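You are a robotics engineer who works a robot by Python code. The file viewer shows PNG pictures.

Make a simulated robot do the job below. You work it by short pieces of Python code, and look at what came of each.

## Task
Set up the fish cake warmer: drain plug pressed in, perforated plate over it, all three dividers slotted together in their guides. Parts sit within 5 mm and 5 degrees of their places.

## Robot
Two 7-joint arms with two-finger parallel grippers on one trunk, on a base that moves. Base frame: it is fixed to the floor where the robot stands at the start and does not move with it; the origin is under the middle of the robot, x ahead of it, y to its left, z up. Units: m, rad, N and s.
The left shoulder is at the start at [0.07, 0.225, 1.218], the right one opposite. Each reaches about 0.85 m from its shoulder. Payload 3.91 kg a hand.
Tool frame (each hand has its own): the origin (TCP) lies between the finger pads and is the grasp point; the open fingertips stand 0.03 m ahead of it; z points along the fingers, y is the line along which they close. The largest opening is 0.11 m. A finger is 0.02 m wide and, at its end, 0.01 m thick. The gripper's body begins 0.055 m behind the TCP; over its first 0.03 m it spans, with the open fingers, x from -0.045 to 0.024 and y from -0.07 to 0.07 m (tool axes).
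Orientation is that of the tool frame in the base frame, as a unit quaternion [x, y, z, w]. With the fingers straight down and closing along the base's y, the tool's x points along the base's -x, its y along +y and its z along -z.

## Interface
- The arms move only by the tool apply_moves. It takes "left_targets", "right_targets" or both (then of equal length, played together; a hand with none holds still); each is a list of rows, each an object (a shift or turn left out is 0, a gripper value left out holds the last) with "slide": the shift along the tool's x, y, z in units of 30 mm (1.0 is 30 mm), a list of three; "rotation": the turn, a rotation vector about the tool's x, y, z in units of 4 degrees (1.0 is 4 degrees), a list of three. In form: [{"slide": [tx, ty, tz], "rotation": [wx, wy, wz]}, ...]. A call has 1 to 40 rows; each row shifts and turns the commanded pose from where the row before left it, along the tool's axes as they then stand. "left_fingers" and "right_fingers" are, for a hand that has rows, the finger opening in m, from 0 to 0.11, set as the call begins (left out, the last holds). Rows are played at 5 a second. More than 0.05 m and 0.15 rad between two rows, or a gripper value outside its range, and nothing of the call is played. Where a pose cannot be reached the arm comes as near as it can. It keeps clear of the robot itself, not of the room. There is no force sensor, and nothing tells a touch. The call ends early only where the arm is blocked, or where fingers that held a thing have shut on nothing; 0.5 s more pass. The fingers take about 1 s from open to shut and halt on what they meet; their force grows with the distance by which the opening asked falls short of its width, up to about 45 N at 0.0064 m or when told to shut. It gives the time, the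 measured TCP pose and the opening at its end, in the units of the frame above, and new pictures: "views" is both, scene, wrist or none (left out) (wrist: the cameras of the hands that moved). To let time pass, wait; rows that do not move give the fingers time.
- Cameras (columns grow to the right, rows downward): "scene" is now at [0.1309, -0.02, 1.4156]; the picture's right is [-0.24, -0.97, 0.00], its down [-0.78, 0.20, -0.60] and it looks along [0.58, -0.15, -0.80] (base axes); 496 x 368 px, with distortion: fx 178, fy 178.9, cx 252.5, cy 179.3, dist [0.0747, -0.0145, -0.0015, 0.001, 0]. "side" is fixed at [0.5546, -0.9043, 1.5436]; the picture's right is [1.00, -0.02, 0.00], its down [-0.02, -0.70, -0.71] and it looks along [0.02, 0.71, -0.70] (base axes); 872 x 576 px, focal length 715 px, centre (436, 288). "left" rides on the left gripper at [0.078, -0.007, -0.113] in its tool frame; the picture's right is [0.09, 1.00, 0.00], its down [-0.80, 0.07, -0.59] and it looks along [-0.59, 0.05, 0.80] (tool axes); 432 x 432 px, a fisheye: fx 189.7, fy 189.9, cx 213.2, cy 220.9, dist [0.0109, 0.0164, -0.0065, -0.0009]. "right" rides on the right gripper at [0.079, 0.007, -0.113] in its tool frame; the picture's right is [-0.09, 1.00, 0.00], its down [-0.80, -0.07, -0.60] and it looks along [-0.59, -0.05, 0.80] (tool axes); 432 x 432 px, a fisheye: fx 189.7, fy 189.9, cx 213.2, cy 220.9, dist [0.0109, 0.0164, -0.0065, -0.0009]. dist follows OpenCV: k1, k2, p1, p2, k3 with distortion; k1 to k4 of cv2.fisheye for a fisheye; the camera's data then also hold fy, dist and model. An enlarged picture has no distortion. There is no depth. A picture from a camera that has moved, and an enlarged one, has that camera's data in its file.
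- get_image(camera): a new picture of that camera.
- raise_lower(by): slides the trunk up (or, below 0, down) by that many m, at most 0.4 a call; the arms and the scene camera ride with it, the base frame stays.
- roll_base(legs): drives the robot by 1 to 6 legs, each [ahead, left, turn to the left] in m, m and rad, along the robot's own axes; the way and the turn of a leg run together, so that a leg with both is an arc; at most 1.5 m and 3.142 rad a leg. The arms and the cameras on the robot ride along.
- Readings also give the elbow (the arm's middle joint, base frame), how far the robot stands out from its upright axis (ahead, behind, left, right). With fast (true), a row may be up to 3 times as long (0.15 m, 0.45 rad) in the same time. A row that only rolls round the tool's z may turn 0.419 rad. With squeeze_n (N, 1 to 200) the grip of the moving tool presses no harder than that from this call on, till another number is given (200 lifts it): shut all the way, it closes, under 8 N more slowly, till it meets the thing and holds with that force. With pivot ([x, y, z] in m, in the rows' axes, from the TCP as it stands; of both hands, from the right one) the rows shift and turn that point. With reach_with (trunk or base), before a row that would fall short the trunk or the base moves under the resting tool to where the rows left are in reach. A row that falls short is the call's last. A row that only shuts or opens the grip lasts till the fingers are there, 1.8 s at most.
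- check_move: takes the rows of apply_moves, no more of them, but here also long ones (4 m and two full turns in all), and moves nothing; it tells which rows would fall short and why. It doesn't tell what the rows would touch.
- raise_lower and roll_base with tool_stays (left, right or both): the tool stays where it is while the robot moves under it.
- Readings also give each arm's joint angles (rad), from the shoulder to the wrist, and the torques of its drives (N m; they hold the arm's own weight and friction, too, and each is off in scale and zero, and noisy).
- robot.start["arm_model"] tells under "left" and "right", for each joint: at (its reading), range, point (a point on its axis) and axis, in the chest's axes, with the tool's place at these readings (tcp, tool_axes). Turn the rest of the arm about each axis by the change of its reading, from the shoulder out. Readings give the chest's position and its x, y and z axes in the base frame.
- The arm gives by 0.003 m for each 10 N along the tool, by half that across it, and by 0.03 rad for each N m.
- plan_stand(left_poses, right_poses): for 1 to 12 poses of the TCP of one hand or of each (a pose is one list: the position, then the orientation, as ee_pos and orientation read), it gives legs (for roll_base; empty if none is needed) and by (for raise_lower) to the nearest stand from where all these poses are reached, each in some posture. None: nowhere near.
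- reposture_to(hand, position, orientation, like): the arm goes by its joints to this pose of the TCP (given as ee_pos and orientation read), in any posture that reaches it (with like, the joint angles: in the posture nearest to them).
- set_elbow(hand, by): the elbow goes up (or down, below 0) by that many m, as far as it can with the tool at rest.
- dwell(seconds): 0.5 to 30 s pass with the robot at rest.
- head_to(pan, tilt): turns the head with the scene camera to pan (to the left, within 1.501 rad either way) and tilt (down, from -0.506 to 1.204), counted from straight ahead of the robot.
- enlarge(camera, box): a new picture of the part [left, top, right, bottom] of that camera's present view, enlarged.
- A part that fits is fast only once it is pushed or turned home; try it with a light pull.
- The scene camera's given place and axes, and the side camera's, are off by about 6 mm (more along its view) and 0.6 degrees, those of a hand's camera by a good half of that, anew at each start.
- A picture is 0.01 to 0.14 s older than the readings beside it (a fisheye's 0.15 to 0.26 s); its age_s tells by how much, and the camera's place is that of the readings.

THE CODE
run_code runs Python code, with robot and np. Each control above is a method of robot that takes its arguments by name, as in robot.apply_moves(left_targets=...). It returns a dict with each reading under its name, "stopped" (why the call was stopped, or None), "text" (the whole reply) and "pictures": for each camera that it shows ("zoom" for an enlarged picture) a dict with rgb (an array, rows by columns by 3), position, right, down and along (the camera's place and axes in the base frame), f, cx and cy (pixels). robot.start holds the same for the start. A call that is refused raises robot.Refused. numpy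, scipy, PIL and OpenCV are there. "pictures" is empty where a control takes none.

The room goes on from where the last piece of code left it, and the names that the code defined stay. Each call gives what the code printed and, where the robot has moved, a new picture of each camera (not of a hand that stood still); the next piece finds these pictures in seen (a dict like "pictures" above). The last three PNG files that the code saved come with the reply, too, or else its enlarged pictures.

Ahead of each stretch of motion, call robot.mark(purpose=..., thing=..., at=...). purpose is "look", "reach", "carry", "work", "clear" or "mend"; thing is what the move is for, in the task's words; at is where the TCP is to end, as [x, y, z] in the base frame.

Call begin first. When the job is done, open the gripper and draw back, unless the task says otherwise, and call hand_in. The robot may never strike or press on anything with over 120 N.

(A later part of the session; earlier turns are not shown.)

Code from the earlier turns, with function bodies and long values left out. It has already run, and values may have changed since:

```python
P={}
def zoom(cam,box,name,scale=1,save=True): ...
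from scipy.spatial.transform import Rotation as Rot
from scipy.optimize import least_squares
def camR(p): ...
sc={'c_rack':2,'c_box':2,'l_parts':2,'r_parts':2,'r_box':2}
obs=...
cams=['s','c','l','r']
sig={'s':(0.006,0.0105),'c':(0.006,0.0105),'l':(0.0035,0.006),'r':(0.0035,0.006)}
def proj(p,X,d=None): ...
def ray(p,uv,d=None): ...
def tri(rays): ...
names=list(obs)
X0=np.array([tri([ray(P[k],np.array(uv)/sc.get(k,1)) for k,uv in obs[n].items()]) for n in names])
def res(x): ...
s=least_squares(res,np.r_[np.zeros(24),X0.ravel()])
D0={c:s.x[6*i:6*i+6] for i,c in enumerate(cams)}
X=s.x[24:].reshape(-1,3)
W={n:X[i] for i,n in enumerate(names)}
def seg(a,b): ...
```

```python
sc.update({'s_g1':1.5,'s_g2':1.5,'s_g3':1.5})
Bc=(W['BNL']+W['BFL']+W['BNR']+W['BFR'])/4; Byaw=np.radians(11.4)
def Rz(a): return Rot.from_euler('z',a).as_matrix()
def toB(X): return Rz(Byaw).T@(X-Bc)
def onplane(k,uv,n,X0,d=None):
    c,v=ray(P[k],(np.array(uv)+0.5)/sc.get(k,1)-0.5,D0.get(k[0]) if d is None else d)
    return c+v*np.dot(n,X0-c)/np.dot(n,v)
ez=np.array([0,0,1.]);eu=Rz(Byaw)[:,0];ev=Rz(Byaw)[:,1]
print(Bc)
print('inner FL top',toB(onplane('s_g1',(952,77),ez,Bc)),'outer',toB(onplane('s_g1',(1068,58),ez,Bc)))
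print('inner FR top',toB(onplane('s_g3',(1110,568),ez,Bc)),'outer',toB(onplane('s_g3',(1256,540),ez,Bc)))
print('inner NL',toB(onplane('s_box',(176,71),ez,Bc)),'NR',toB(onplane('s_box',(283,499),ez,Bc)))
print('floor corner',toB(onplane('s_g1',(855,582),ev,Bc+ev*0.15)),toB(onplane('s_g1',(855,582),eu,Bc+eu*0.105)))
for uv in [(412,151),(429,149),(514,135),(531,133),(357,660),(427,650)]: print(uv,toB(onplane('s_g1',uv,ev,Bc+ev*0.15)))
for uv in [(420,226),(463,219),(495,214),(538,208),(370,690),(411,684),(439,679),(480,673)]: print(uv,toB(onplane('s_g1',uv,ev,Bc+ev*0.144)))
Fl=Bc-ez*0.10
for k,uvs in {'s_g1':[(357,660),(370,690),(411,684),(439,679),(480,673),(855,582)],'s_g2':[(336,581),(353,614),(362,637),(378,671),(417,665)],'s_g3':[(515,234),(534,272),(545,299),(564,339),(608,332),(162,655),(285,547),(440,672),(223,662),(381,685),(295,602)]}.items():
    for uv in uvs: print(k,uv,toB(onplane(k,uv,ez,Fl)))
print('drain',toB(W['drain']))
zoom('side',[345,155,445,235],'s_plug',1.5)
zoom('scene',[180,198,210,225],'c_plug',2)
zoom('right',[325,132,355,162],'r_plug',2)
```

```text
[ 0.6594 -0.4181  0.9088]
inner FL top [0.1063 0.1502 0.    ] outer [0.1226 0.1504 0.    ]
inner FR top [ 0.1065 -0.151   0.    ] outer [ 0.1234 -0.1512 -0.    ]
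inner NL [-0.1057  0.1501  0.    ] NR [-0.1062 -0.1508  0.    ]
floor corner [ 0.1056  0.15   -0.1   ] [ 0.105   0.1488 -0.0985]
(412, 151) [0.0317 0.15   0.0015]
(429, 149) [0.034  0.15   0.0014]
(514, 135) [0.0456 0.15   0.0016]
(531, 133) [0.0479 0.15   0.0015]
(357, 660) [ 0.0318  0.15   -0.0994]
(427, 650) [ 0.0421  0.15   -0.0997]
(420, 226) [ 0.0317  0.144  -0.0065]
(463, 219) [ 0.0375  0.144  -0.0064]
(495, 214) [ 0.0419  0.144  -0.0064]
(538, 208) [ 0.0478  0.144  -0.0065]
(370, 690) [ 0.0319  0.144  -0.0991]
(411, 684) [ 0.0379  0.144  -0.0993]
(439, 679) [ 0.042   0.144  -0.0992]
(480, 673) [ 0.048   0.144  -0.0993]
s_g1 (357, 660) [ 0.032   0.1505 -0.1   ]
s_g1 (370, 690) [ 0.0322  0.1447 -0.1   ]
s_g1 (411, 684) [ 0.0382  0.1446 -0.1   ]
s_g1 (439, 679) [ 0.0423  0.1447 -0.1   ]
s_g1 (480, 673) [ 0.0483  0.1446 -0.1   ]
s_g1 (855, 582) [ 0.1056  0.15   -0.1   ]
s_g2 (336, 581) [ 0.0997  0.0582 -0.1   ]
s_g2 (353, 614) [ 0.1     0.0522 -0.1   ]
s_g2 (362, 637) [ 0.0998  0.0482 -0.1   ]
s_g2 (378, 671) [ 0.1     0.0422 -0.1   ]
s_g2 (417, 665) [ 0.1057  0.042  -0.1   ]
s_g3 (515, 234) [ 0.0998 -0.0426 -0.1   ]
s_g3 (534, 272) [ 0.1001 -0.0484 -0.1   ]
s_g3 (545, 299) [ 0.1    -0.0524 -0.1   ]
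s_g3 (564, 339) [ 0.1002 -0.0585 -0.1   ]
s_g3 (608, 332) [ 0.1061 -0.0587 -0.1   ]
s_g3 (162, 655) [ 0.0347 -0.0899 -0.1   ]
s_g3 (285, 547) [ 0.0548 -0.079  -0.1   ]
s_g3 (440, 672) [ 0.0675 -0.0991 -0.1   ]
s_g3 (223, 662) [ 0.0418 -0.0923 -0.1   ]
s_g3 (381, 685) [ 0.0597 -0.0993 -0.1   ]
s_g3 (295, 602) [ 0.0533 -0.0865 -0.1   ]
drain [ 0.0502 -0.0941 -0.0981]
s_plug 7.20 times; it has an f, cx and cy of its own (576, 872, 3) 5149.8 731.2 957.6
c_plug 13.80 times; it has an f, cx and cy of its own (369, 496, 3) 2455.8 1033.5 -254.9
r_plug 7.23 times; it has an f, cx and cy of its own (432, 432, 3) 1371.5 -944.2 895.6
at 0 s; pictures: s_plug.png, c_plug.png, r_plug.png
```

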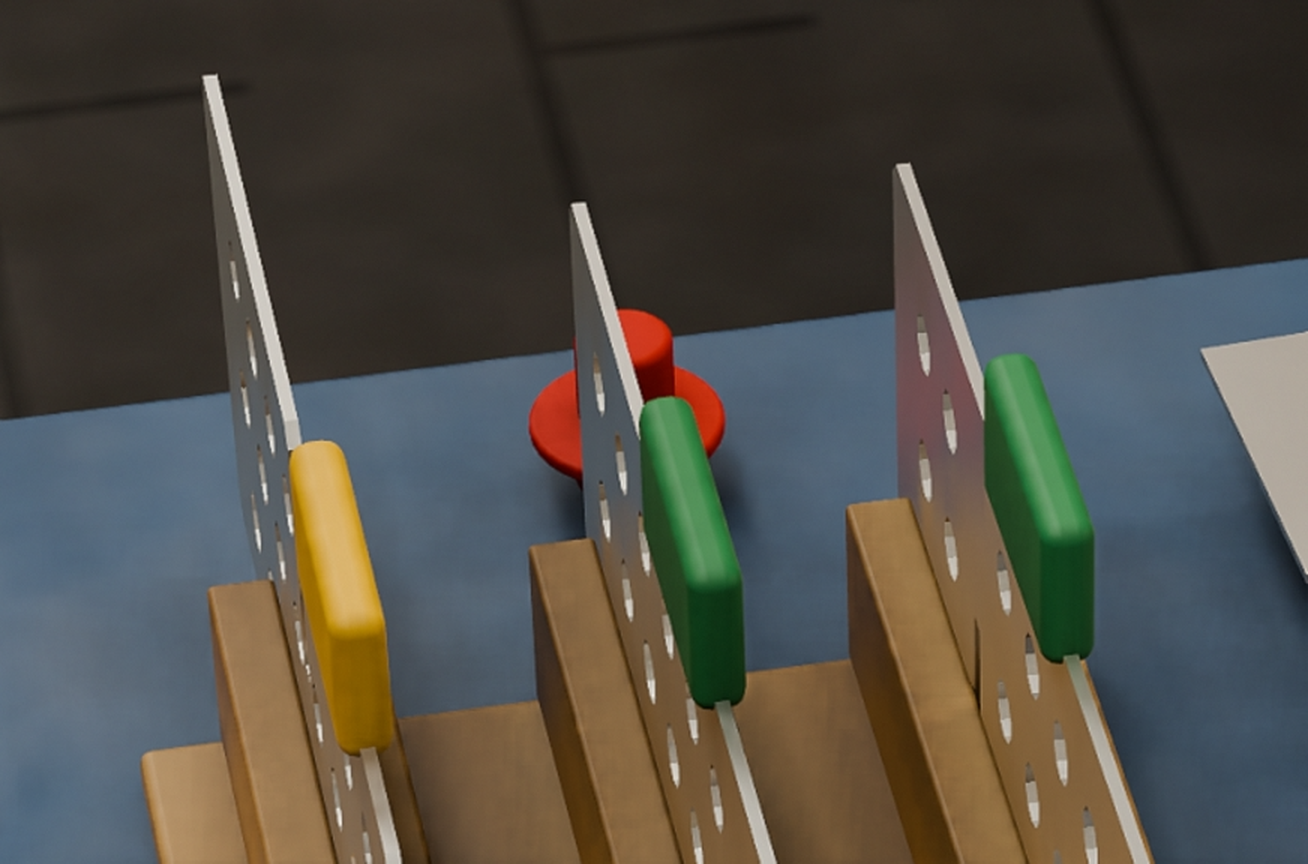

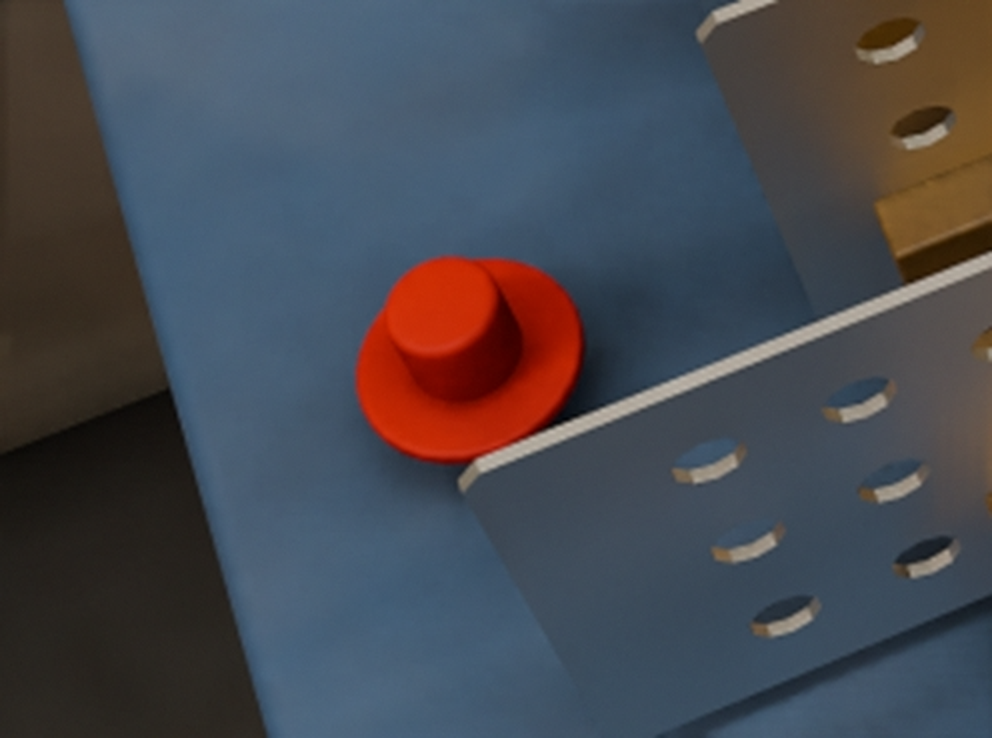

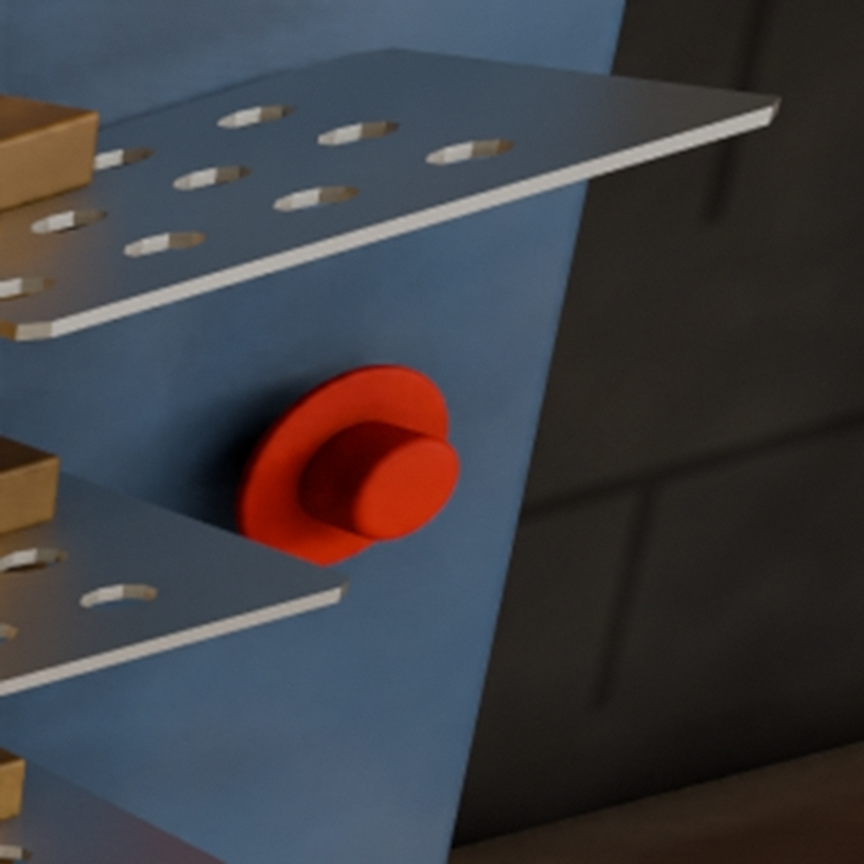

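```python
sc.update({'s_plug':1.5,'c_plug':2,'r_plug':2})
def R_(k,uv): return ray(P[k],(np.array(uv)+0.5)/sc.get(k,1)-0.5,D0.get(k[0]))
def T_(d):
    rs=[R_(k,uv) for k,uv in d.items()]; X=tri(rs)
    return X,[round(1000*np.linalg.norm(np.cross(X-c,v)),2) for c,v in rs]
print('plug top',T_({'s_plug':(623,338),'c_plug':(443,305),'r_plug':(408,487)}))
print('flange',T_({'s_plug':(627,420),'c_plug':(470,360),'r_plug':(344,467)}))
print('knob dia',97/1.5/5149.8*np.dot(W['plugtop']-P['s_plug']['position'],P['s_plug']['along']),'flange',196/1.5/5149.8*1.27)
for n,uvs in {'Y':[(316,445),(354,632)],'A':[(665,400),(712,580)],'B':[(1010,357),(1066,532)]}.items():
    k={'Y':'Ll','A':'Al','B':'Bl'}[n]
    print(n,[onplane('s_plug',uv,ez,np.array([0,0,0.872])) for uv in uvs])
for n,uvs in {'L':[(468,351),(594,308),(480,402),(601,353),(396,430),(411,495),(676,316),(682,382),(162,657),(915,343)],'A':[(415,238),(535,195),(427,285),(543,240),(599,283)],'B':[(365,131),(482,90),(377,177),(490,135),(345,258)]}.items():
    m=(W[n+'l']+W[n+'r'])/2
    print(n,[ (Rz(Byaw).T@(onplane('c_rack',uv,eu,m)-m))[1:] for uv in uvs])
zoom('side',[230,0,370,170],'s_grip',1)
zoom('scene',[270,20,400,140],'c_grip',2)
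zoom('scene',[170,190,400,300],'c_leg',2)
```

```text
plug top (array([0.4969, 0.1217, 0.7875]), [np.float64(0.15), np.float64(0.17), np.float64(0.28)])
flange (array([0.497 , 0.1221, 0.7706]), [np.float64(0.1), np.float64(0.13), np.float64(0.18)])
knob dia 0.015831045022838764 flange 0.03222390513547452
Y [array([ 0.4608, -0.0183,  0.872 ]), array([ 0.4686, -0.0608,  0.872 ])]
A [array([ 0.5101, -0.0081,  0.872 ]), array([ 0.5177, -0.0496,  0.872 ])]
B [array([0.5595, 0.0019, 0.872 ]), array([ 0.5672, -0.039 ,  0.872 ])]
L [array([0.0218, 0.0281]), array([-0.0214,  0.0242]), array([ 0.0213, -0.0046]), array([-0.0222, -0.0044]), array([ 0.0501, -0.0011]), array([ 0.0511, -0.0459]), array([-0.0501, -0.0001]), array([-0.0513, -0.0449]), array([ 0.1478, -0.0858]), array([-0.1496, -0.0875])]
A [array([0.0219, 0.0256]), array([-0.0209,  0.0245]), array([ 0.0214, -0.0032]), array([-0.0216, -0.0028]), array([-0.0406, -0.0427])]
B [array([0.0216, 0.0248]), array([-0.0217,  0.0243]), array([ 0.0213, -0.0023]), array([-0.022 , -0.0019]), array([ 0.0398, -0.0422])]
s_grip 3.39 times; it has an f, cx and cy of its own (576, 872, 3) 2423.5 896.8 975.8
c_grip 3.24 times; it has an f, cx and cy of its own (369, 496, 3) 577.6 -7.6 489.5
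c_leg 2.23 times; it has an f, cx and cy of its own (369, 496, 3) 396.5 181.1 42.7
at 0 s; pictures: s_grip.png, c_grip.png, c_leg.png
```

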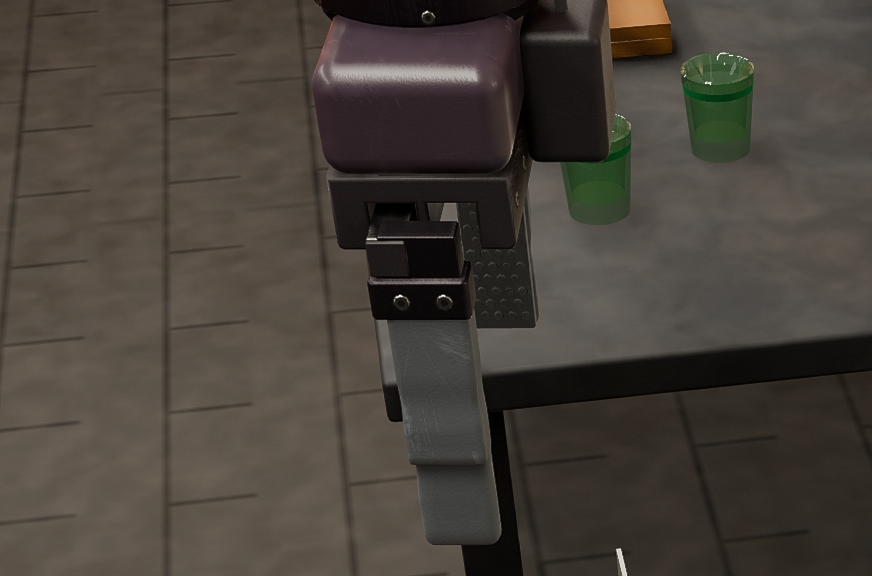

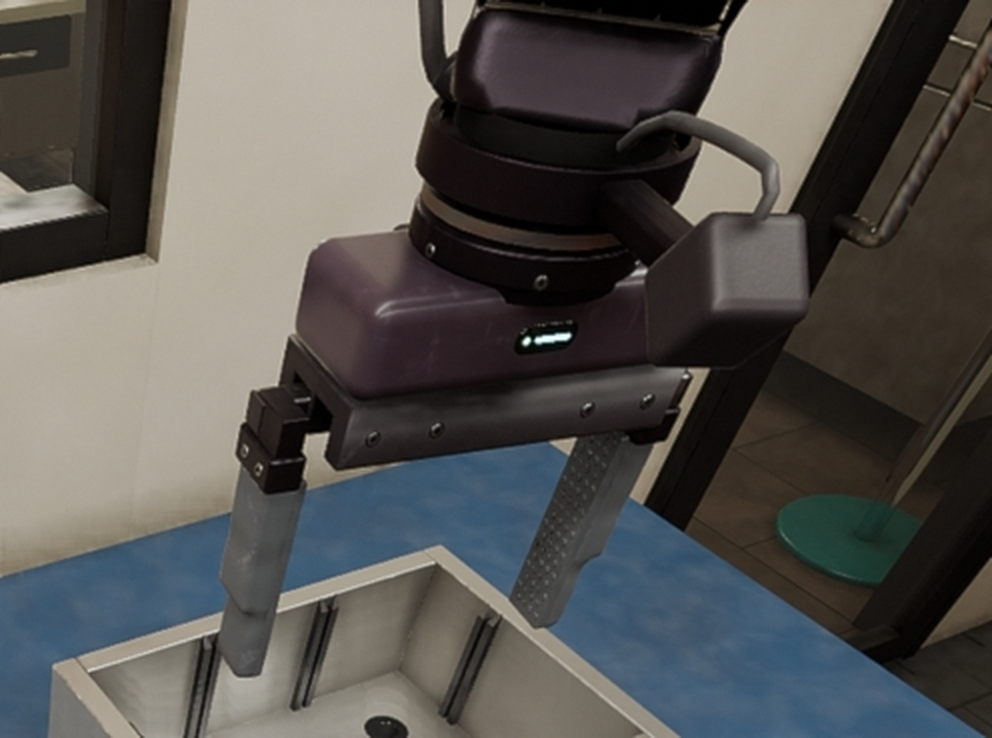

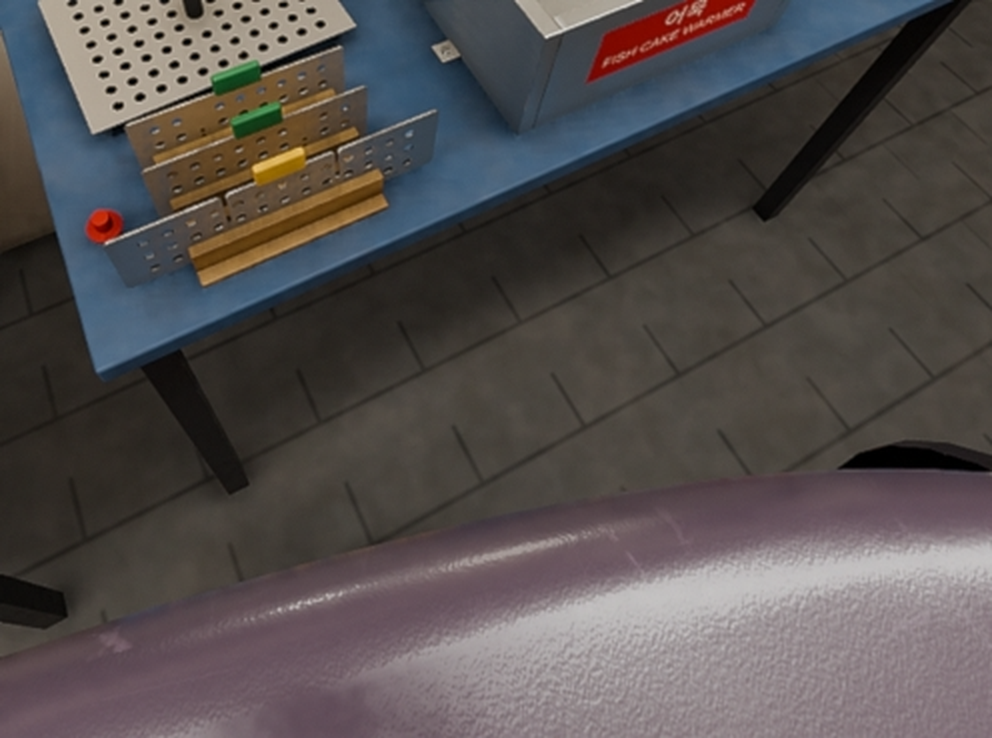

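```python
sc.update({'c_leg':2,'c_grip':2})
print('leg',onplane('c_leg',(230,494),ez,np.zeros(3)),onplane('c_leg',(249,485),ez,np.zeros(3)),onplane('c_leg',(765,220),ez,np.zeros(3)),'dark leg',onplane('c_leg',(50,628),ez,np.zeros(3)))
AM=robot.start['arm_model']
def rodr(a,t):
    K=np.array([[0,-a[2],a[1]],[a[2],0,-a[0]],[-a[1],a[0],0]]); return np.eye(3)+np.sin(t)*K+(1-np.cos(t))*K@K
MM={h:dict(at=np.array(AM[h]['at']),rng=np.array(AM[h]['range']),pt=np.array(AM[h]['point']),ax=np.array([np.array(a)/np.linalg.norm(a) for a in AM[h]['axis']]),tcp=np.array(AM[h]['tcp']),T=Rot.from_matrix(np.array(AM[h]['tool_axes']).T).as_matrix()) for h in AM}
def fk(h,q,full=False):
    m=MM[h];R=np.eye(3);t=np.zeros(3);ps=[];axs=[]
    for i in range(7):
        ps.append(R@m['pt'][i]+t);axs.append(R@m['ax'][i])
        Ri=rodr(m['ax'][i],q[i]-m['at'][i]); t=t+R@(m['pt'][i]-Ri@m['pt'][i]); R=R@Ri
    p=R@m['tcp']+t;T=R@m['T']
    return (p,T,np.array(ps),np.array(axs)) if full else (p,T)
def ik(h,p,T,q0,it=30,cen=0.15):
    m=MM[h];q=q0.copy();lo,hi=m['rng'].T
    for k in range(it):
        pp,TT,ps,axs=fk(h,q,True)
        e=np.r_[p-pp,0.3*Rot.from_matrix(T@TT.T).as_rotvec()]
        J=np.r_[np.cross(axs,pp-ps).T,0.3*axs.T]
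        Jp=J.T@np.linalg.inv(J@J.T+1e-4*np.eye(6))
        g=np.exp(-(q-lo)/0.25)-np.exp(-(hi-q)/0.25)
        dq=Jp@e+(cen*(np.eye(7)-Jp@J)@g if k<it-4 else 0)
        q=np.clip(q+np.clip(dq,-0.3,0.3),lo,hi)
    return q,np.linalg.norm(e),np.minimum(q-lo,hi-q).min()
T0=np.diag([-1.,1,-1])
def ori(yaw,tilt=0):
    # tilt>0: body leans away from the camera side (fingers point toward camera side)
    return Rz(np.radians(yaw))@T0@Rot.from_euler('y',np.radians(tilt)).as_matrix()
print(ori(101.4,15))
drain=Bc+Rz(Byaw)@np.array([0.0508,-0.096,-0.099])
keys=[('plug',[0.497,0.128,0.805],101.4,15),('plugup',[0.5,0.1,0.97],101.4,15),('drainup',drain+[0,0,0.17],146.4,15),('drain',drain+[0,0,0.036],146.4,15),
('plate',[0.721,0.01,0.825],104.5,0),('plateup',[0.721,0.01,1.0],104.5,0),('boxup',Bc+[0,0,0.09],101.4,0),('box',Bc+[0,0,-0.035],101.4,0),
('L',[0.465,-0.039,0.88],101.4,0),('Lup',[0.465,-0.039,1.05],101.4,0),('Lbup',Bc+eu*0.04+[0,0,0.14],101.4,0),('Lb',Bc+eu*0.04+[0,0,0.04],101.4,0),
('A',[0.514,-0.029,0.88],101.4,0),('Abup',Bc+ev*0.05+[0,0,0.15],191.4,0),('Ab',Bc+ev*0.05+[0,0,0.04],191.4,0),
('B',[0.564,-0.019,0.88],101.4,0),('Bbup',Bc-ev*0.05+[0,0,0.17],11.4,0),('Bb',Bc-ev*0.05+[0,0,0.04],11.4,0)]
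def trial(bx,by,hd,dz,verbose=False,keys=keys):
    C=Rz(np.radians(hd)); c=np.array([bx,by,1.2166+dz])+C@[0.0043,0,0]
    q=MM['right']['at'].copy(); p0,Tp=fk('right',q); out=[]
    for n,p,y,t in keys:
        p1=C.T@(np.array(p)-c);T1=C.T@ori(y,t); rv=Rot.from_matrix(T1@Tp.T).as_rotvec()
        for s_ in (0.33,0.66): q,e,mg=ik('right',p0+(p1-p0)*s_,Rot.from_rotvec(rv*s_).as_matrix()@Tp,q,8)
        q,e,mg=ik('right',p1,T1,q,20);p0,Tp=p1,T1
        out.append((e,mg,q[3]))
        if verbose: print(n,q.round(2),round(e,4),round(mg,2),'elbow',(C@fk('right',q,True)[2][3]+c).round(2))
    o=np.array(out); return o[:,0].max().round(4),o[:,1].min().round(2),o[:,2].min().round(2)
for st in [(0.12,-0.05,11,0),(0.15,-0.05,11,0),(0.15,-0.05,11,-0.1),(0.15,-0.1,20,0),(0.12,-0.08,25,0),(0.18,-0.08,11,0),(0.18,-0.08,0,0),(0.15,-0.1,30,0),(0.15,-0.1,30,0.1)]:
    print(st,trial(*st))
trial(0.14,-0.08,20,0,True)
```

```text
leg [0.4103 0.1217 0.    ] [0.4158 0.0899 0.    ] [ 0.6375 -0.9826  0.    ] dark leg [0.2985 0.4052 0.    ]
[[ 0.1909 -0.9803  0.0512]
 [-0.9469 -0.1977 -0.2537]
 [ 0.2588  0.     -0.9659]]
(0.12, -0.05, 11, 0) (np.float64(0.4211), np.float64(0.0), np.float64(1.23))
(0.15, -0.05, 11, 0) (np.float64(0.4231), np.float64(0.0), np.float64(1.34))
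(0.15, -0.05, 11, -0.1) (np.float64(0.3632), np.float64(0.0), np.float64(1.28))
(0.15, -0.1, 20, 0) (np.float64(0.4109), np.float64(0.0), np.float64(1.34))
(0.12, -0.08, 25, 0) (np.float64(0.3537), np.float64(0.0), np.float64(0.94))
(0.18, -0.08, 11, 0) (np.float64(0.458), np.float64(0.0), np.float64(1.42))
(0.18, -0.08, 0, 0) (np.float64(0.5317), np.float64(0.0), np.float64(1.4))
(0.15, -0.1, 30, 0) (np.float64(0.3383), np.float64(0.0), np.float64(1.21))
(0.15, -0.1, 30, 0.1) (np.float64(0.424), np.float64(0.0), np.float64(0.87))
plug [-1.15  2.57  1.04  1.74 -1.15  0.11  1.98] 0.3889 0.0 elbow [ 0.56 -0.32  1.32]
plugup [-1.15  2.57  1.28  1.77 -1.44  0.35  1.88] 0.2704 0.0 elbow [ 0.56 -0.32  1.32]
drainup [-0.04  1.89 -0.24  1.62 -1.14  0.08 -0.54] 0.0 0.33 elbow [ 0.4  -0.53  1.31]
drain [-0.7   1.82  0.07  1.52 -0.81 -0.01 -0.5 ] 0.0 0.45 elbow [ 0.44 -0.52  1.26]
plate [-1.15  2.57  0.76  1.36 -0.81  0.35  1.27] 0.2282 0.0 elbow [ 0.56 -0.33  1.31]
plateup [-1.15  2.57  1.04  1.34 -1.26  0.46  1.1 ] 0.134 0.0 elbow [ 0.56 -0.32  1.32]
boxup [-0.05  2.05 -0.22  1.85 -1.18  0.39  0.46] 0.0 0.29 elbow [ 0.4  -0.51  1.35]
box [-0.48  1.95 -0.11  1.77 -0.91  0.21  0.5 ] 0.0 0.56 elbow [ 0.44 -0.51  1.3 ]
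L [-1.15  2.57  0.98  2.22 -1.01 -0.03  1.89] 0.0974 0.0 elbow [ 0.56 -0.32  1.31]
Lup [-0.82  2.57  1.23  2.31 -1.15  0.5   1.96] 0.0262 0.0 elbow [ 0.52 -0.34  1.39]
Lbup [-0.22  2.2  -0.06  1.7  -1.17  0.57  0.45] 0.0 0.3 elbow [ 0.42 -0.48  1.39]
Lb [-0.44  2.12 -0.06  1.71 -0.96  0.41  0.53] 0.0 0.45 elbow [ 0.45 -0.48  1.35]
A [-1.15  2.57  0.95  2.08 -1.    0.05  1.75] 0.0907 0.0 elbow [ 0.56 -0.32  1.31]
Abup [-0.04  2.26 -0.13  1.96 -1.13  0.57 -0.93] 0.0 0.31 elbow [ 0.39 -0.48  1.4 ]
Ab [-0.28  2.1  -0.13  1.95 -0.97  0.32 -0.9 ] 0.0 0.46 elbow [ 0.43 -0.49  1.36]
B [-1.15  2.57  0.93  1.92 -0.99  0.12  1.61] 0.0963 0.0 elbow [ 0.56 -0.32  1.31]
Bbup [ 0.02  2.23 -0.29  1.7  -1.22  0.62  1.85] 0.0 0.24 elbow [ 0.38 -0.49  1.4 ]
Bb [-0.17  2.07 -0.35  1.73 -0.97  0.4   1.96] 0.0 0.5 elbow [ 0.41 -0.5   1.35]
at 0 s; pictures: none, as the robot has not moved
```

```python
import time
rng=np.random.default_rng(0)
def sols(h,p,T,bx,by,hd,dz,n=25):
    C=Rz(np.radians(hd)); c=np.array([bx,by,1.2166+dz])+C@[0.0043,0,0]
    lo,hi=MM[h]['rng'].T;out=[]
    for i in range(n):
        q,e,mg=ik(h,C.T@(np.array(p)-c),C.T@T,rng.uniform(lo,hi),60,0.4)
        if e<1e-3 and not any(np.abs(q-o[0]).max()<0.4 for o in out): out.append((q,mg,C@fk(h,q,True)[2][3]+c))
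    return out
t=time.time()
for n,p,y,tl in [keys[i] for i in (0,3,4,5,9,10,13,16)]:
    for q,mg,el in sols('right',p,ori(y,tl),0.14,-0.05,11,0): print(n,q.round(2),round(mg,2),el.round(2))
print(time.time()-t)
print(robot.plan_stand(right_poses=[list(map(float,p))+list(Rot.from_matrix(ori(y,tl)).as_quat()) for n,p,y,tl in [keys[i] for i in (0,2,3,4,5,7,8,9,10,11,13,16)]])['text'])
for st in [(0.09,-0.04,45,0),(0.09,-0.04,45,0.1),(0.09,0.0,45,0),(0.1,0.03,35,0),(0.1,0.0,55,0),(0.1,-0.05,60,0),(0.1,0.06,25,0),(0.1,0.06,35,-0.1)]:
    print(st,trial(*st))
```

```text
plug [ 0.4  -0.21 -1.04  1.33  0.27 -1.95 -0.83] 0.06 [ 0.36 -0.16  0.95]
drain [1.64 0.07 2.07 1.35 0.88 0.01 0.89] 0.47 [ 0.55 -0.24  1.23]
drain [-1.02  2.19  0.15  1.41 -0.56  0.2  -0.32] 0.13 [ 0.46 -0.46  1.29]
drain [ 1.43  1.28 -1.79  1.31 -1.04 -0.14 -0.75] 0.42 [ 0.41 -0.51  1.2 ]
drain [ 0.35  0.32  0.71  1.36 -0.82 -1.58 -2.32] 0.43 [ 0.38 -0.34  0.96]
drain [ 0.41  0.29  0.42  1.33  0.96 -1.57  2.47] 0.44 [ 0.4  -0.32  0.96]
drain [ 1.08  1.28 -1.31  1.28 -1.13 -0.25 -0.84] 0.33 [ 0.4  -0.51  1.17]
plate [ 0.57 -0.17 -0.36  1.12  0.37 -1.73 -1.6 ] 0.23 [ 0.41 -0.17  0.98]
plate [ 0.56 -0.18 -0.25  1.15 -0.09 -1.73 -1.24] 0.22 [ 0.41 -0.17  0.98]
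plate [ 1.54  0.03 -2.1   0.9  -1.13  0.29  0.89] 0.34 [ 0.54 -0.19  1.2 ]
plateup [ 2.    0.05 -2.23  1.16 -1.15  0.64  1.04] 0.32 [ 0.52 -0.2   1.33]
Lup [ 2.37  0.4  -1.96  2.27 -1.05  0.53  1.86] 0.24 [ 0.47 -0.32  1.42]
Lbup [-0.52  2.34  0.18  1.56 -1.09  0.65  0.42] 0.23 [ 0.41 -0.44  1.39]
Lbup [ 2.29 -0.03  2.2   1.59  0.95  0.71  1.58] 0.36 [ 0.48 -0.22  1.41]
Abup [ 2.42 -0.19  2.24  1.86  0.89  0.68 -0.05] 0.21 [ 0.44 -0.18  1.43]
Abup [-0.34  2.3   0.16  1.83 -1.12  0.59 -0.99] 0.26 [ 0.38 -0.46  1.4 ]
Bbup [-0.32  2.33 -0.03  1.57 -1.11  0.72  1.85] 0.23 [ 0.37 -0.45  1.41]
Bbup [2.57 0.17 2.34 1.66 0.49 0.9  2.76] 0.22 [ 0.43 -0.29  1.46]
2.185474395751953
legs: [[0.075, -0.075, 0.0], [0.0, 0.0, 0.524]]
by: -0.1
(0.09, -0.04, 45, 0) (np.float64(0.1502), np.float64(0.0), np.float64(1.33))
(0.09, -0.04, 45, 0.1) (np.float64(0.2634), np.float64(0.0), np.float64(1.1))
(0.09, 0.0, 45, 0) (np.float64(0.1145), np.float64(0.0), np.float64(1.2))
(0.1, 0.03, 35, 0) (np.float64(0.1637), np.float64(0.0), np.float64(1.14))
(0.1, 0.0, 55, 0) (np.float64(0.1557), np.float64(0.0), np.float64(1.16))
(0.1, -0.05, 60, 0) (np.float64(0.1507), np.float64(0.0), np.float64(1.3))
(0.1, 0.06, 25, 0) (np.float64(0.3558), np.float64(0.0), np.float64(0.03))
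(0.1, 0.06, 35, -0.1) (np.float64(0.8954), np.float64(0.0), np.float64(0.03))
at 0 s; pictures: scene, side
```

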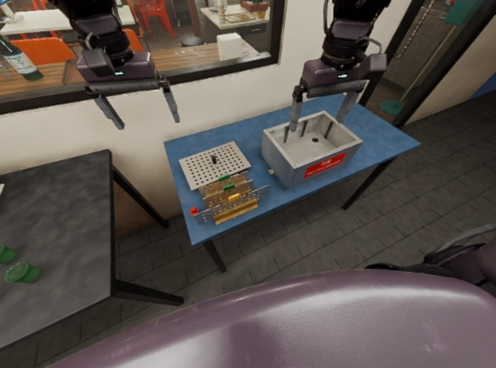

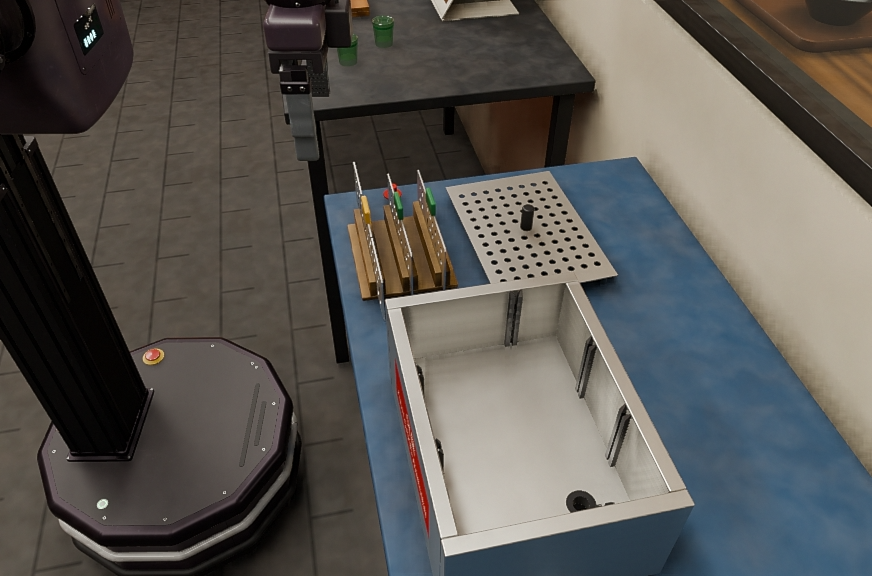

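```python
def ik(h,p,T,q0,it=30,cen=0.15):
    m=MM[h];q=q0.copy();lo,hi=m['rng'].T
    for k in range(it):
        pp,TT,ps,axs=fk(h,q,True)
        e=np.r_[p-pp,0.3*Rot.from_matrix(T@TT.T).as_rotvec()]
        J=np.r_[np.cross(axs,pp-ps).T,0.3*axs.T]
        g=np.exp(-(q-lo)/0.2)-np.exp(-(hi-q)/0.2)
        free=np.ones(7)
        for _ in range(2):
            Jf=J*free
            Jp=Jf.T@np.linalg.inv(Jf@Jf.T+1e-4*np.eye(6))
            dq=(Jp@e+(cen*(np.eye(7)-Jp@Jf)@g if k<it-4 else 0))*free
            bad=((q+dq<lo)&(q<=lo+1e-6))|((q+dq>hi)&(q>=hi-1e-6))
            if not bad.any(): break
            free[bad]=0
        q=np.clip(q+np.clip(dq,-0.3,0.3),lo,hi)
    return q,np.linalg.norm(e),np.minimum(q-lo,hi-q).min()
keysL=[('drainup',drain+[0,0,0.17],-33.6,-15),('drain',drain+[0,0,0.036],-33.6,-15),('drainup',drain+[0,0,0.17],-33.6,-15),
('plate',[0.721,0.01,0.825],-75.5,0),('plateup',[0.721,0.01,1.0],-75.5,0),('boxup',Bc+[0,0,0.09],-78.6,0),('box',Bc+[0,0,-0.035],-78.6,0),
('L',[0.465,-0.039,0.88],-78.6,0),('Lup',[0.465,-0.039,1.05],-78.6,0),('Lbup',Bc+eu*0.04+[0,0,0.14],-78.6,0),('Lb',Bc+eu*0.04+[0,0,0.04],-78.6,0),
('B',[0.564,-0.019,0.88],-78.6,0),('Bup',[0.564,-0.019,1.05],-78.6,0),('Bbup',Bc-ev*0.05+[0,0,0.17],-168.6,0),('Bb',Bc-ev*0.05+[0,0,0.04],-168.6,0),
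('A',[0.514,-0.029,0.88],101.4,0),('Aup',[0.514,-0.029,1.05],101.4,0),('Abup',Bc+ev*0.05+[0,0,0.15],191.4,0),('Ab',Bc+ev*0.05+[0,0,0.04],191.4,0)]
def trial(h,keys,bx,by,hd,dz,verbose=False):
    C=Rz(np.radians(hd)); c=np.array([bx,by,1.2166+dz])+C@[0.0043,0,0]
    q=MM[h]['at'].copy(); p0,Tp=fk(h,q); out=[]
    for n,p,y,t in keys:
        p1=C.T@(np.array(p)-c);T1=C.T@ori(y,t); rv=Rot.from_matrix(T1@Tp.T).as_rotvec()
        for s_ in (0.33,0.66): q,e,mg=ik(h,p0+(p1-p0)*s_,Rot.from_rotvec(rv*s_).as_matrix()@Tp,q,8,0.3)
        q,e,mg=ik(h,p1,T1,q,20,0.3);p0,Tp=p1,T1
        out.append((e,mg,q[3]))
        if verbose: print(n,q.round(2),round(e,4),round(mg,2),'elbow',(C@fk(h,q,True)[2][3]+c).round(2))
    o=np.array(out); return float(o[:,0].max().round(4)),float(o[:,1].min().round(2)),keys[o[:,1].argmin()][0],float(o[:,2].min().round(2))
for st in [(0.1,-0.35,-25,0),(0.1,-0.35,-25,0.08),(0.05,-0.3,-30,0),(0.05,-0.35,-20,0),(0.1,-0.4,-10,0),(0.15,-0.45,0,0),(0.05,-0.25,-40,0),(0.1,-0.3,-25,0),(0.06,-0.38,-25,0),(0.06,-0.38,-25,0.05)]:
    print(st,trial('left',keysL,*st))
trial('left',keysL,0.07,-0.36,-25,0,True)
```

```text
(0.1, -0.35, -25, 0) (0.0572, 0.0, 'plateup', 1.12)
(0.1, -0.35, -25, 0.08) (0.2823, 0.0, 'Lbup', 0.92)
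(0.05, -0.3, -30, 0) (0.0738, 0.0, 'plateup', 0.73)
(0.05, -0.35, -20, 0) (0.1051, 0.0, 'Lbup', 0.59)
(0.1, -0.4, -10, 0) (0.1186, 0.0, 'Lbup', 0.83)
(0.15, -0.45, 0, 0) (0.1293, 0.0, 'Lbup', 0.81)
(0.05, -0.25, -40, 0) (0.0439, 0.0, 'boxup', 0.82)
(0.1, -0.3, -25, 0) (0.0926, 0.0, 'plateup', 0.9)
(0.06, -0.38, -25, 0) (0.0492, 0.0, 'plateup', 0.87)
(0.06, -0.38, -25, 0.05) (0.0641, 0.0, 'Lbup', 0.75)
drainup [ 1.88  0.33 -2.12  1.16 -1.07  0.27  2.31] 0.0 0.4 elbow [ 0.52 -0.23  1.3 ]
drain [ 1.54  0.31 -2.    0.99 -0.96  0.07  2.18] 0.0 0.5 elbow [ 0.52 -0.24  1.2 ]
drainup [ 1.84  0.35 -2.04  1.14 -1.12  0.22  2.26] 0.0 0.35 elbow [ 0.52 -0.22  1.29]
plate [ 1.55  1.21 -2.09  0.99 -1.11  0.28  0.55] 0.0 0.36 elbow [0.46 0.01 1.2 ]
plateup [ 2.31  1.21 -2.51  1.11 -1.47  0.32  0.49] 0.0 0.0 elbow [0.43 0.03 1.28]
boxup [ 2.07  0.46 -2.25  1.45 -1.19  0.49  1.56] 0.0 0.27 elbow [ 0.5  -0.18  1.34]
box [ 1.74  0.47 -2.16  1.34 -1.11  0.26  1.52] 0.0 0.36 elbow [ 0.53 -0.19  1.25]
L [ 1.21  2.02 -1.63  2.23 -1.18 -0.1   0.82] 0.0 0.28 elbow [0.25 0.11 1.25]
Lup [ 0.74  2.39 -0.79  2.36 -1.23  0.49  0.92] 0.0 0.15 elbow [0.2  0.07 1.38]
Lbup [-1.15  2.57  1.18  1.32 -1.47  0.37  1.33] 0.0224 0.0 elbow [ 0.51 -0.15  1.32]
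Lb [-1.15  2.57  0.88  1.45 -1.09  0.39  1.5 ] 0.0332 0.0 elbow [ 0.51 -0.15  1.31]
B [ 0.02  2.   -0.68  1.92 -0.83  0.2   0.91] 0.0 0.57 elbow [0.36 0.06 1.33]
Bup [ 0.31  2.29 -0.58  2.   -1.12  0.54  0.87] 0.0 0.28 elbow [0.29 0.05 1.4 ]
Bbup [-1.15  2.57  1.3   1.43 -1.47  0.33 -0.09] 0.0486 0.0 elbow [ 0.51 -0.15  1.32]
Bb [-1.15  2.57  0.95  1.57 -1.06  0.33  0.05] 0.0591 0.0 elbow [ 0.51 -0.15  1.31]
A [ 0.09  2.11 -0.85  2.11 -0.7   0.14 -2.17] 0.0 0.4 elbow [0.34 0.06 1.36]
Aup [ 0.53  2.33 -0.69  2.19 -1.16  0.5  -2.24] 0.0 0.23 elbow [0.24 0.06 1.4 ]
Abup [-0.86  2.57  0.82  1.59 -1.25  0.58 -0.06] 0.0 0.0 elbow [ 0.48 -0.13  1.38]
Ab [-1.06  2.57  0.75  1.61 -1.04  0.41  0.03] 0.0 0.0 elbow [ 0.5  -0.15  1.33]
at 0 s; pictures: none, as the robot has not moved
```

```python
def rows_from(poses,p0,R0):
    rows=[];p=np.array(p0);R=R0
    for p1,R1 in poses:
        rows.append({'slide':[float(a) for a in R.T@(np.array(p1)-p)/0.03],'rotation':[float(a) for a in np.degrees(Rot.from_matrix(R.T@R1).as_rotvec())/4]})
        p=np.array(p1);R=R1
    return rows
pL=np.array(robot.start['left_ee_pos']);RL=Rot.from_quat(robot.start['left_orientation']).as_matrix()
def virt(keys,bx,by,hd,dz):
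    C=Rz(np.radians(hd)); c=np.array([bx,by,dz])
    r=robot.check_move(left_targets=rows_from([(C.T@(np.array(p)-c),C.T@ori(y,t)) for n,p,y,t in keys],pL,RL))
    return r
K={k[0]:k for k in keysL}
seq1=[K[n] for n in 'drainup drain drainup plateup plate plateup boxup box boxup Lup L Lup Lbup Lb'.split()]
seq2=[K[n] for n in 'Lbup Bup B Bup Bbup Bb Bbup Aup A Aup Abup Ab'.split()]
for st in [(0.07,-0.36,-25,0),(0.1,-0.4,-10,0),(0.15,-0.45,0,0),(0.1,-0.4,-15,-0.07)]:
    for sq in (seq1,seq2):
        r=virt(sq,*st); print(st,r['text'])
print(r.keys())
```

```text
(0.07, -0.36, -25, 0) left hand would fall short: row 10, 11, 12, 13 (row 10: joint 3, 5 at its end (1 is at the shoulder); short by 0.197 m and 0.0 rad; another posture of the arm reaches the last pose; with reach_with the robot looks for a place from which the rows are in reach)
(0.07, -0.36, -25, 0) left hand would fall short: row 2, 3, 4, 5, 8, 9, 10, 11 (row 2: joint 3, 5 at its end (1 is at the shoulder); short by 0.181 m and 0.0 rad; another posture of the arm reaches the last pose; with reach_with the robot looks for a place from which the rows are in reach)
(0.1, -0.4, -10, 0) left hand would fall short: row 10, 11, 12, 13 (row 10: joint 3, 5 at its end (1 is at the shoulder); short by 0.119 m and 0.0 rad; another posture of the arm reaches the last pose; with reach_with the robot looks for a place from which the rows are in reach)
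(0.1, -0.4, -10, 0) left hand would fall short: row 2, 3, 4, 5, 8, 9, 10, 11 (row 2: joint 3, 5 at its end (1 is at the shoulder); short by 0.077 m and 0.0 rad; another posture of the arm reaches the last pose; with reach_with the robot looks for a place from which the rows are in reach)
(0.15, -0.45, 0, 0) left hand would fall short: row 10, 11, 12, 13 (row 10: joint 3, 5 at its end (1 is at the shoulder); short by 0.104 m and 0.0 rad; another posture of the arm reaches the last pose; with reach_with the robot looks for a place from which the rows are in reach)
(0.15, -0.45, 0, 0) left hand would fall short: row 2, 3, 4, 5, 8, 9, 10, 11 (row 2: joint 3, 5 at its end (1 is at the shoulder); short by 0.046 m and 0.0 rad; another posture of the arm reaches the last pose; with reach_with the robot looks for a place from which the rows are in reach)
(0.1, -0.4, -15, -0.07) left hand would fall short: row 4, 6, 7, 10, 11, 12, 13 (row 4: joint 3, 5 at its end (1 is at the shoulder); short by 0.035 m and 0.052 rad; another posture of the arm reaches the last pose; with reach_with the robot looks for a place from which the rows are in reach)
(0.1, -0.4, -15, -0.07) left hand would fall short: row 2, 3, 4, 5, 8, 9, 10, 11 (row 2: joint 3, 5 at its end (1 is at the shoulder); short by 0.165 m and 0.0 rad; another posture of the arm reaches the last pose; with reach_with the robot looks for a place from which the rows are in reach)
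dict_keys(['stopped', 'text', 'left hand would fall short', 'pictures'])
at 0 s; pictures: scene, side
```

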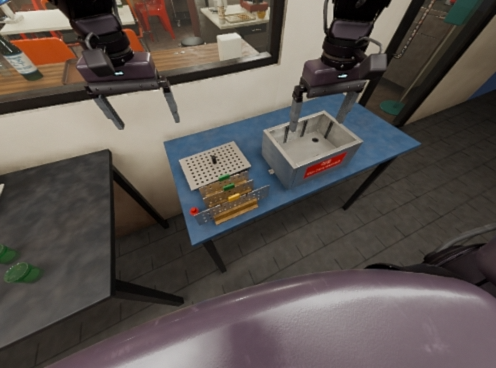

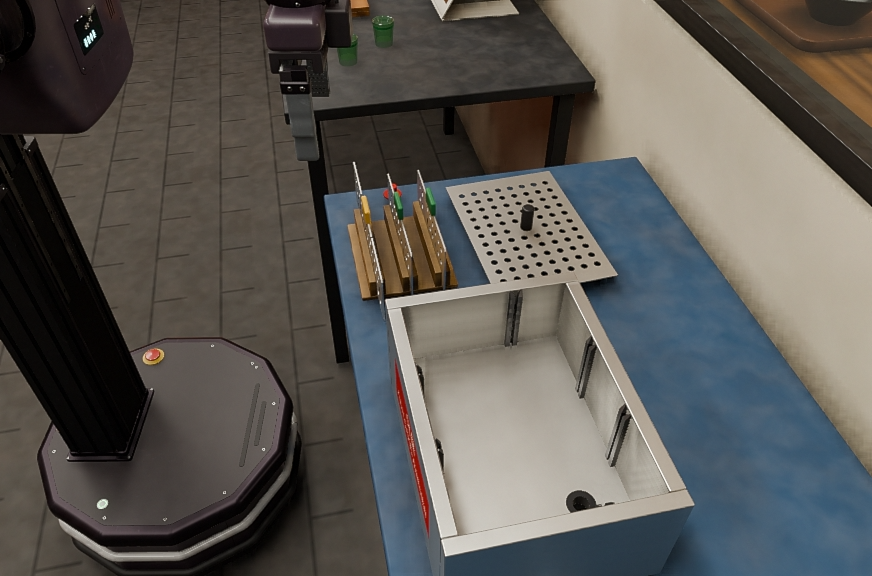

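```python
RNG0=MM['left']['rng'].copy()
def feas(st,keys,verbose=False):
    bx,by,hd,dz=st
    C=Rz(np.radians(hd)); c=np.array([bx,by,1.2166+dz])+C@[0.0043,0,0]
    MM['left']['rng']=RNG0.copy(); MM['left']['rng'][1,1]=1.65; MM['left']['rng'][0,0]=0.3; MM['left']['rng'][6]=[-9,9]
    out=[]
    for n,p,y,t in keys:
        q,e,mg=ik('left',C.T@(np.array(p)-c),C.T@ori(y if t else -79,t),np.array([1.9,0.6,-2.0,1.5,-1.1,0.3,1.2]),22,0.3)
        out.append(mg-10*e)
        if verbose: print(n,q.round(2),round(e,4),round(mg,2),'elbow',(C@fk('left',q,True)[2][3]+c).round(2))
    MM['left']['rng']=RNG0.copy()
    return round(float(min(out)),2),keys[int(np.argmin(out))][0]
ks=[K[n] for n in 'drain plate plateup Lup L Lbup Bbup'.split()]
t=time.time();resu=[]
for hd in (-25,-15,-5,5,15):
  for sx in (0.2,0.25,0.3):
    for sy in (-0.24,-0.18,-0.12):
      for dz in (0,0.07):
        b=np.array([sx,sy,0])-Rz(np.radians(hd))@[0.07,0.225,0]
        st=(round(float(b[0]),3),round(float(b[1]),3),hd,dz)
        resu.append((feas(st,ks),st,(sx,sy)))
resu.sort(reverse=True)
for r in resu[:25]: print(r)
print(time.time()-t)
```

```text
((-0.0, 'Lup'), (0.241, -0.415, 15, 0.07), (0.25, -0.18))
((-0.0, 'Lup'), (0.2, -0.35, 5, 0.07), (0.25, -0.12))
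((-0.0, 'Lup'), (0.191, -0.475, 15, 0.07), (0.2, -0.24))
((-0.02, 'Lup'), (0.15, -0.41, 5, 0.07), (0.2, -0.18))
((-0.05, 'drain'), (0.191, -0.415, 15, 0.07), (0.2, -0.18))
((-0.05, 'Bbup'), (0.191, -0.415, 15, 0), (0.2, -0.18))
((-0.09, 'Lup'), (0.2, -0.35, 5, 0), (0.25, -0.12))
((-0.1, 'Lup'), (0.191, -0.475, 15, 0), (0.2, -0.24))
((-0.14, 'Lup'), (0.241, -0.415, 15, 0), (0.25, -0.18))
((-0.19, 'drain'), (0.111, -0.338, -5, 0.07), (0.2, -0.12))
((-0.25, 'Lup'), (0.241, -0.475, 15, 0.07), (0.25, -0.24))
((-0.25, 'Lup'), (0.15, -0.41, 5, 0), (0.2, -0.18))
((-0.26, 'Lup'), (0.111, -0.338, -5, 0), (0.2, -0.12))
((-0.28, 'Lup'), (0.15, -0.47, 5, 0.07), (0.2, -0.24))
((-0.33, 'Lup'), (0.161, -0.338, -5, 0.07), (0.25, -0.12))
((-0.34, 'Lup'), (0.291, -0.415, 15, 0.07), (0.3, -0.18))
((-0.37, 'Lup'), (0.291, -0.355, 15, 0.07), (0.3, -0.12))
((-0.37, 'Lup'), (0.2, -0.41, 5, 0.07), (0.25, -0.18))
((-0.39, 'drain'), (0.241, -0.355, 15, 0.07), (0.25, -0.12))
((-0.41, 'drain'), (0.15, -0.35, 5, 0), (0.2, -0.12))
((-0.41, 'Lup'), (0.291, -0.355, 15, 0), (0.3, -0.12))
((-0.44, 'Lup'), (0.111, -0.398, -5, 0.07), (0.2, -0.18))
((-0.48, 'Bbup'), (0.191, -0.355, 15, 0), (0.2, -0.12))
((-0.5, 'Bbup'), (0.241, -0.355, 15, 0), (0.25, -0.12))
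((-0.51, 'Lup'), (0.291, -0.415, 15, 0), (0.3, -0.18))
2.664280414581299
at 0 s; pictures: none, as the robot has not moved
```

```python
for n,p,y,tl in [K[n] for n in 'drain plate plateup L Lup Lbup Bbup A'.split()]:
    for q,mg,el in sols('left',p,ori(y,tl),0.12,-0.4,-12,0.1,20): print(n,q.round(2),round(mg,2),el.round(2))
```

```text
drain [ 0.55 -0.12 -0.34  0.94 -0.25 -1.23  0.24] 0.28 [ 0.4  -0.27  1.07]
drain [ 1.2   0.06 -1.71  0.73 -0.94 -0.2   1.83] 0.46 [ 0.51 -0.25  1.21]
drain [ 0.88  0.06 -0.88  0.74 -0.93 -0.82  1.2 ] 0.46 [ 0.47 -0.24  1.14]
plate [1.28 0.32 2.19 0.65 1.03 0.23 2.48] 0.38 [ 0.52 -0.14  1.23]
plate [ 0.89  0.78 -0.89  0.48 -1.21 -0.34 -0.06] 0.25 [ 0.45 -0.04  1.19]
plate [ 1.22  0.84 -1.95  0.7  -0.96  0.31  0.47] 0.51 [ 0.47 -0.03  1.24]
plate [ 0.52  0.26  0.52  0.88  0.48 -1.44 -2.15] 0.56 [ 0.41 -0.14  1.08]
plateup [ 0.49  0.35  0.47  1.34  0.15 -1.94 -1.82] 0.07 [ 0.4  -0.12  1.08]
plateup [ 1.8   1.06 -2.17  1.12 -1.25  0.27  0.53] 0.21 [0.44 0.02 1.34]
plateup [1.83 0.2  2.19 1.2  1.02 0.47 2.16] 0.38 [ 0.53 -0.18  1.38]
plateup [-0.99  2.32  0.17  1.27 -0.73  0.62  0.91] 0.16 [ 0.46 -0.02  1.41]
L [-0.26 -0.23  0.75  2.08  0.06 -1.75 -2.  ] 0.18 [ 0.17 -0.23  1.03]
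L [-0.24  1.76 -0.6   2.05 -0.73 -0.18  0.77] 0.46 [0.32 0.09 1.36]
L [ 1.62 -0.06  2.28  2.04  0.9  -0.25  1.67] 0.29 [ 0.53 -0.26  1.32]
L [-0.35 -0.06  0.53  2.06  0.66 -1.78 -2.33] 0.23 [ 0.15 -0.18  1.03]
L [-0.87  1.19  0.42  2.   -1.22 -0.42  0.53] 0.24 [0.23 0.1  1.24]
Lup [ 2.44 -0.    2.21  2.37  0.57  0.26  1.34] 0.14 [ 0.44 -0.22  1.54]
Lup [ 0.44  2.13 -0.79  2.34 -1.03  0.17  0.9 ] 0.17 [0.24 0.07 1.46]
Lbup [ 1.91  0.25 -2.2   1.31 -1.13  0.46  1.47] 0.34 [ 0.52 -0.2   1.41]
Bbup [ 1.99  0.11 -2.19  1.33 -1.11  0.54  0.05] 0.35 [ 0.51 -0.23  1.43]
A [ 1.62 -0.05  2.24  1.89  0.91 -0.15 -1.37] 0.32 [ 0.53 -0.25  1.32]
A [ 1.1   1.57 -1.72  1.88 -0.97 -0.18 -2.48] 0.49 [0.31 0.1  1.3 ]
A [-0.21  0.03  0.53  1.92  0.59 -1.8   0.89] 0.21 [ 0.2  -0.17  1.02]
A [-0.71  1.78 -0.07  1.91 -0.77 -0.08 -2.36] 0.44 [0.35 0.08 1.35]
at 0 s; pictures: none, as the robot has not moved
```

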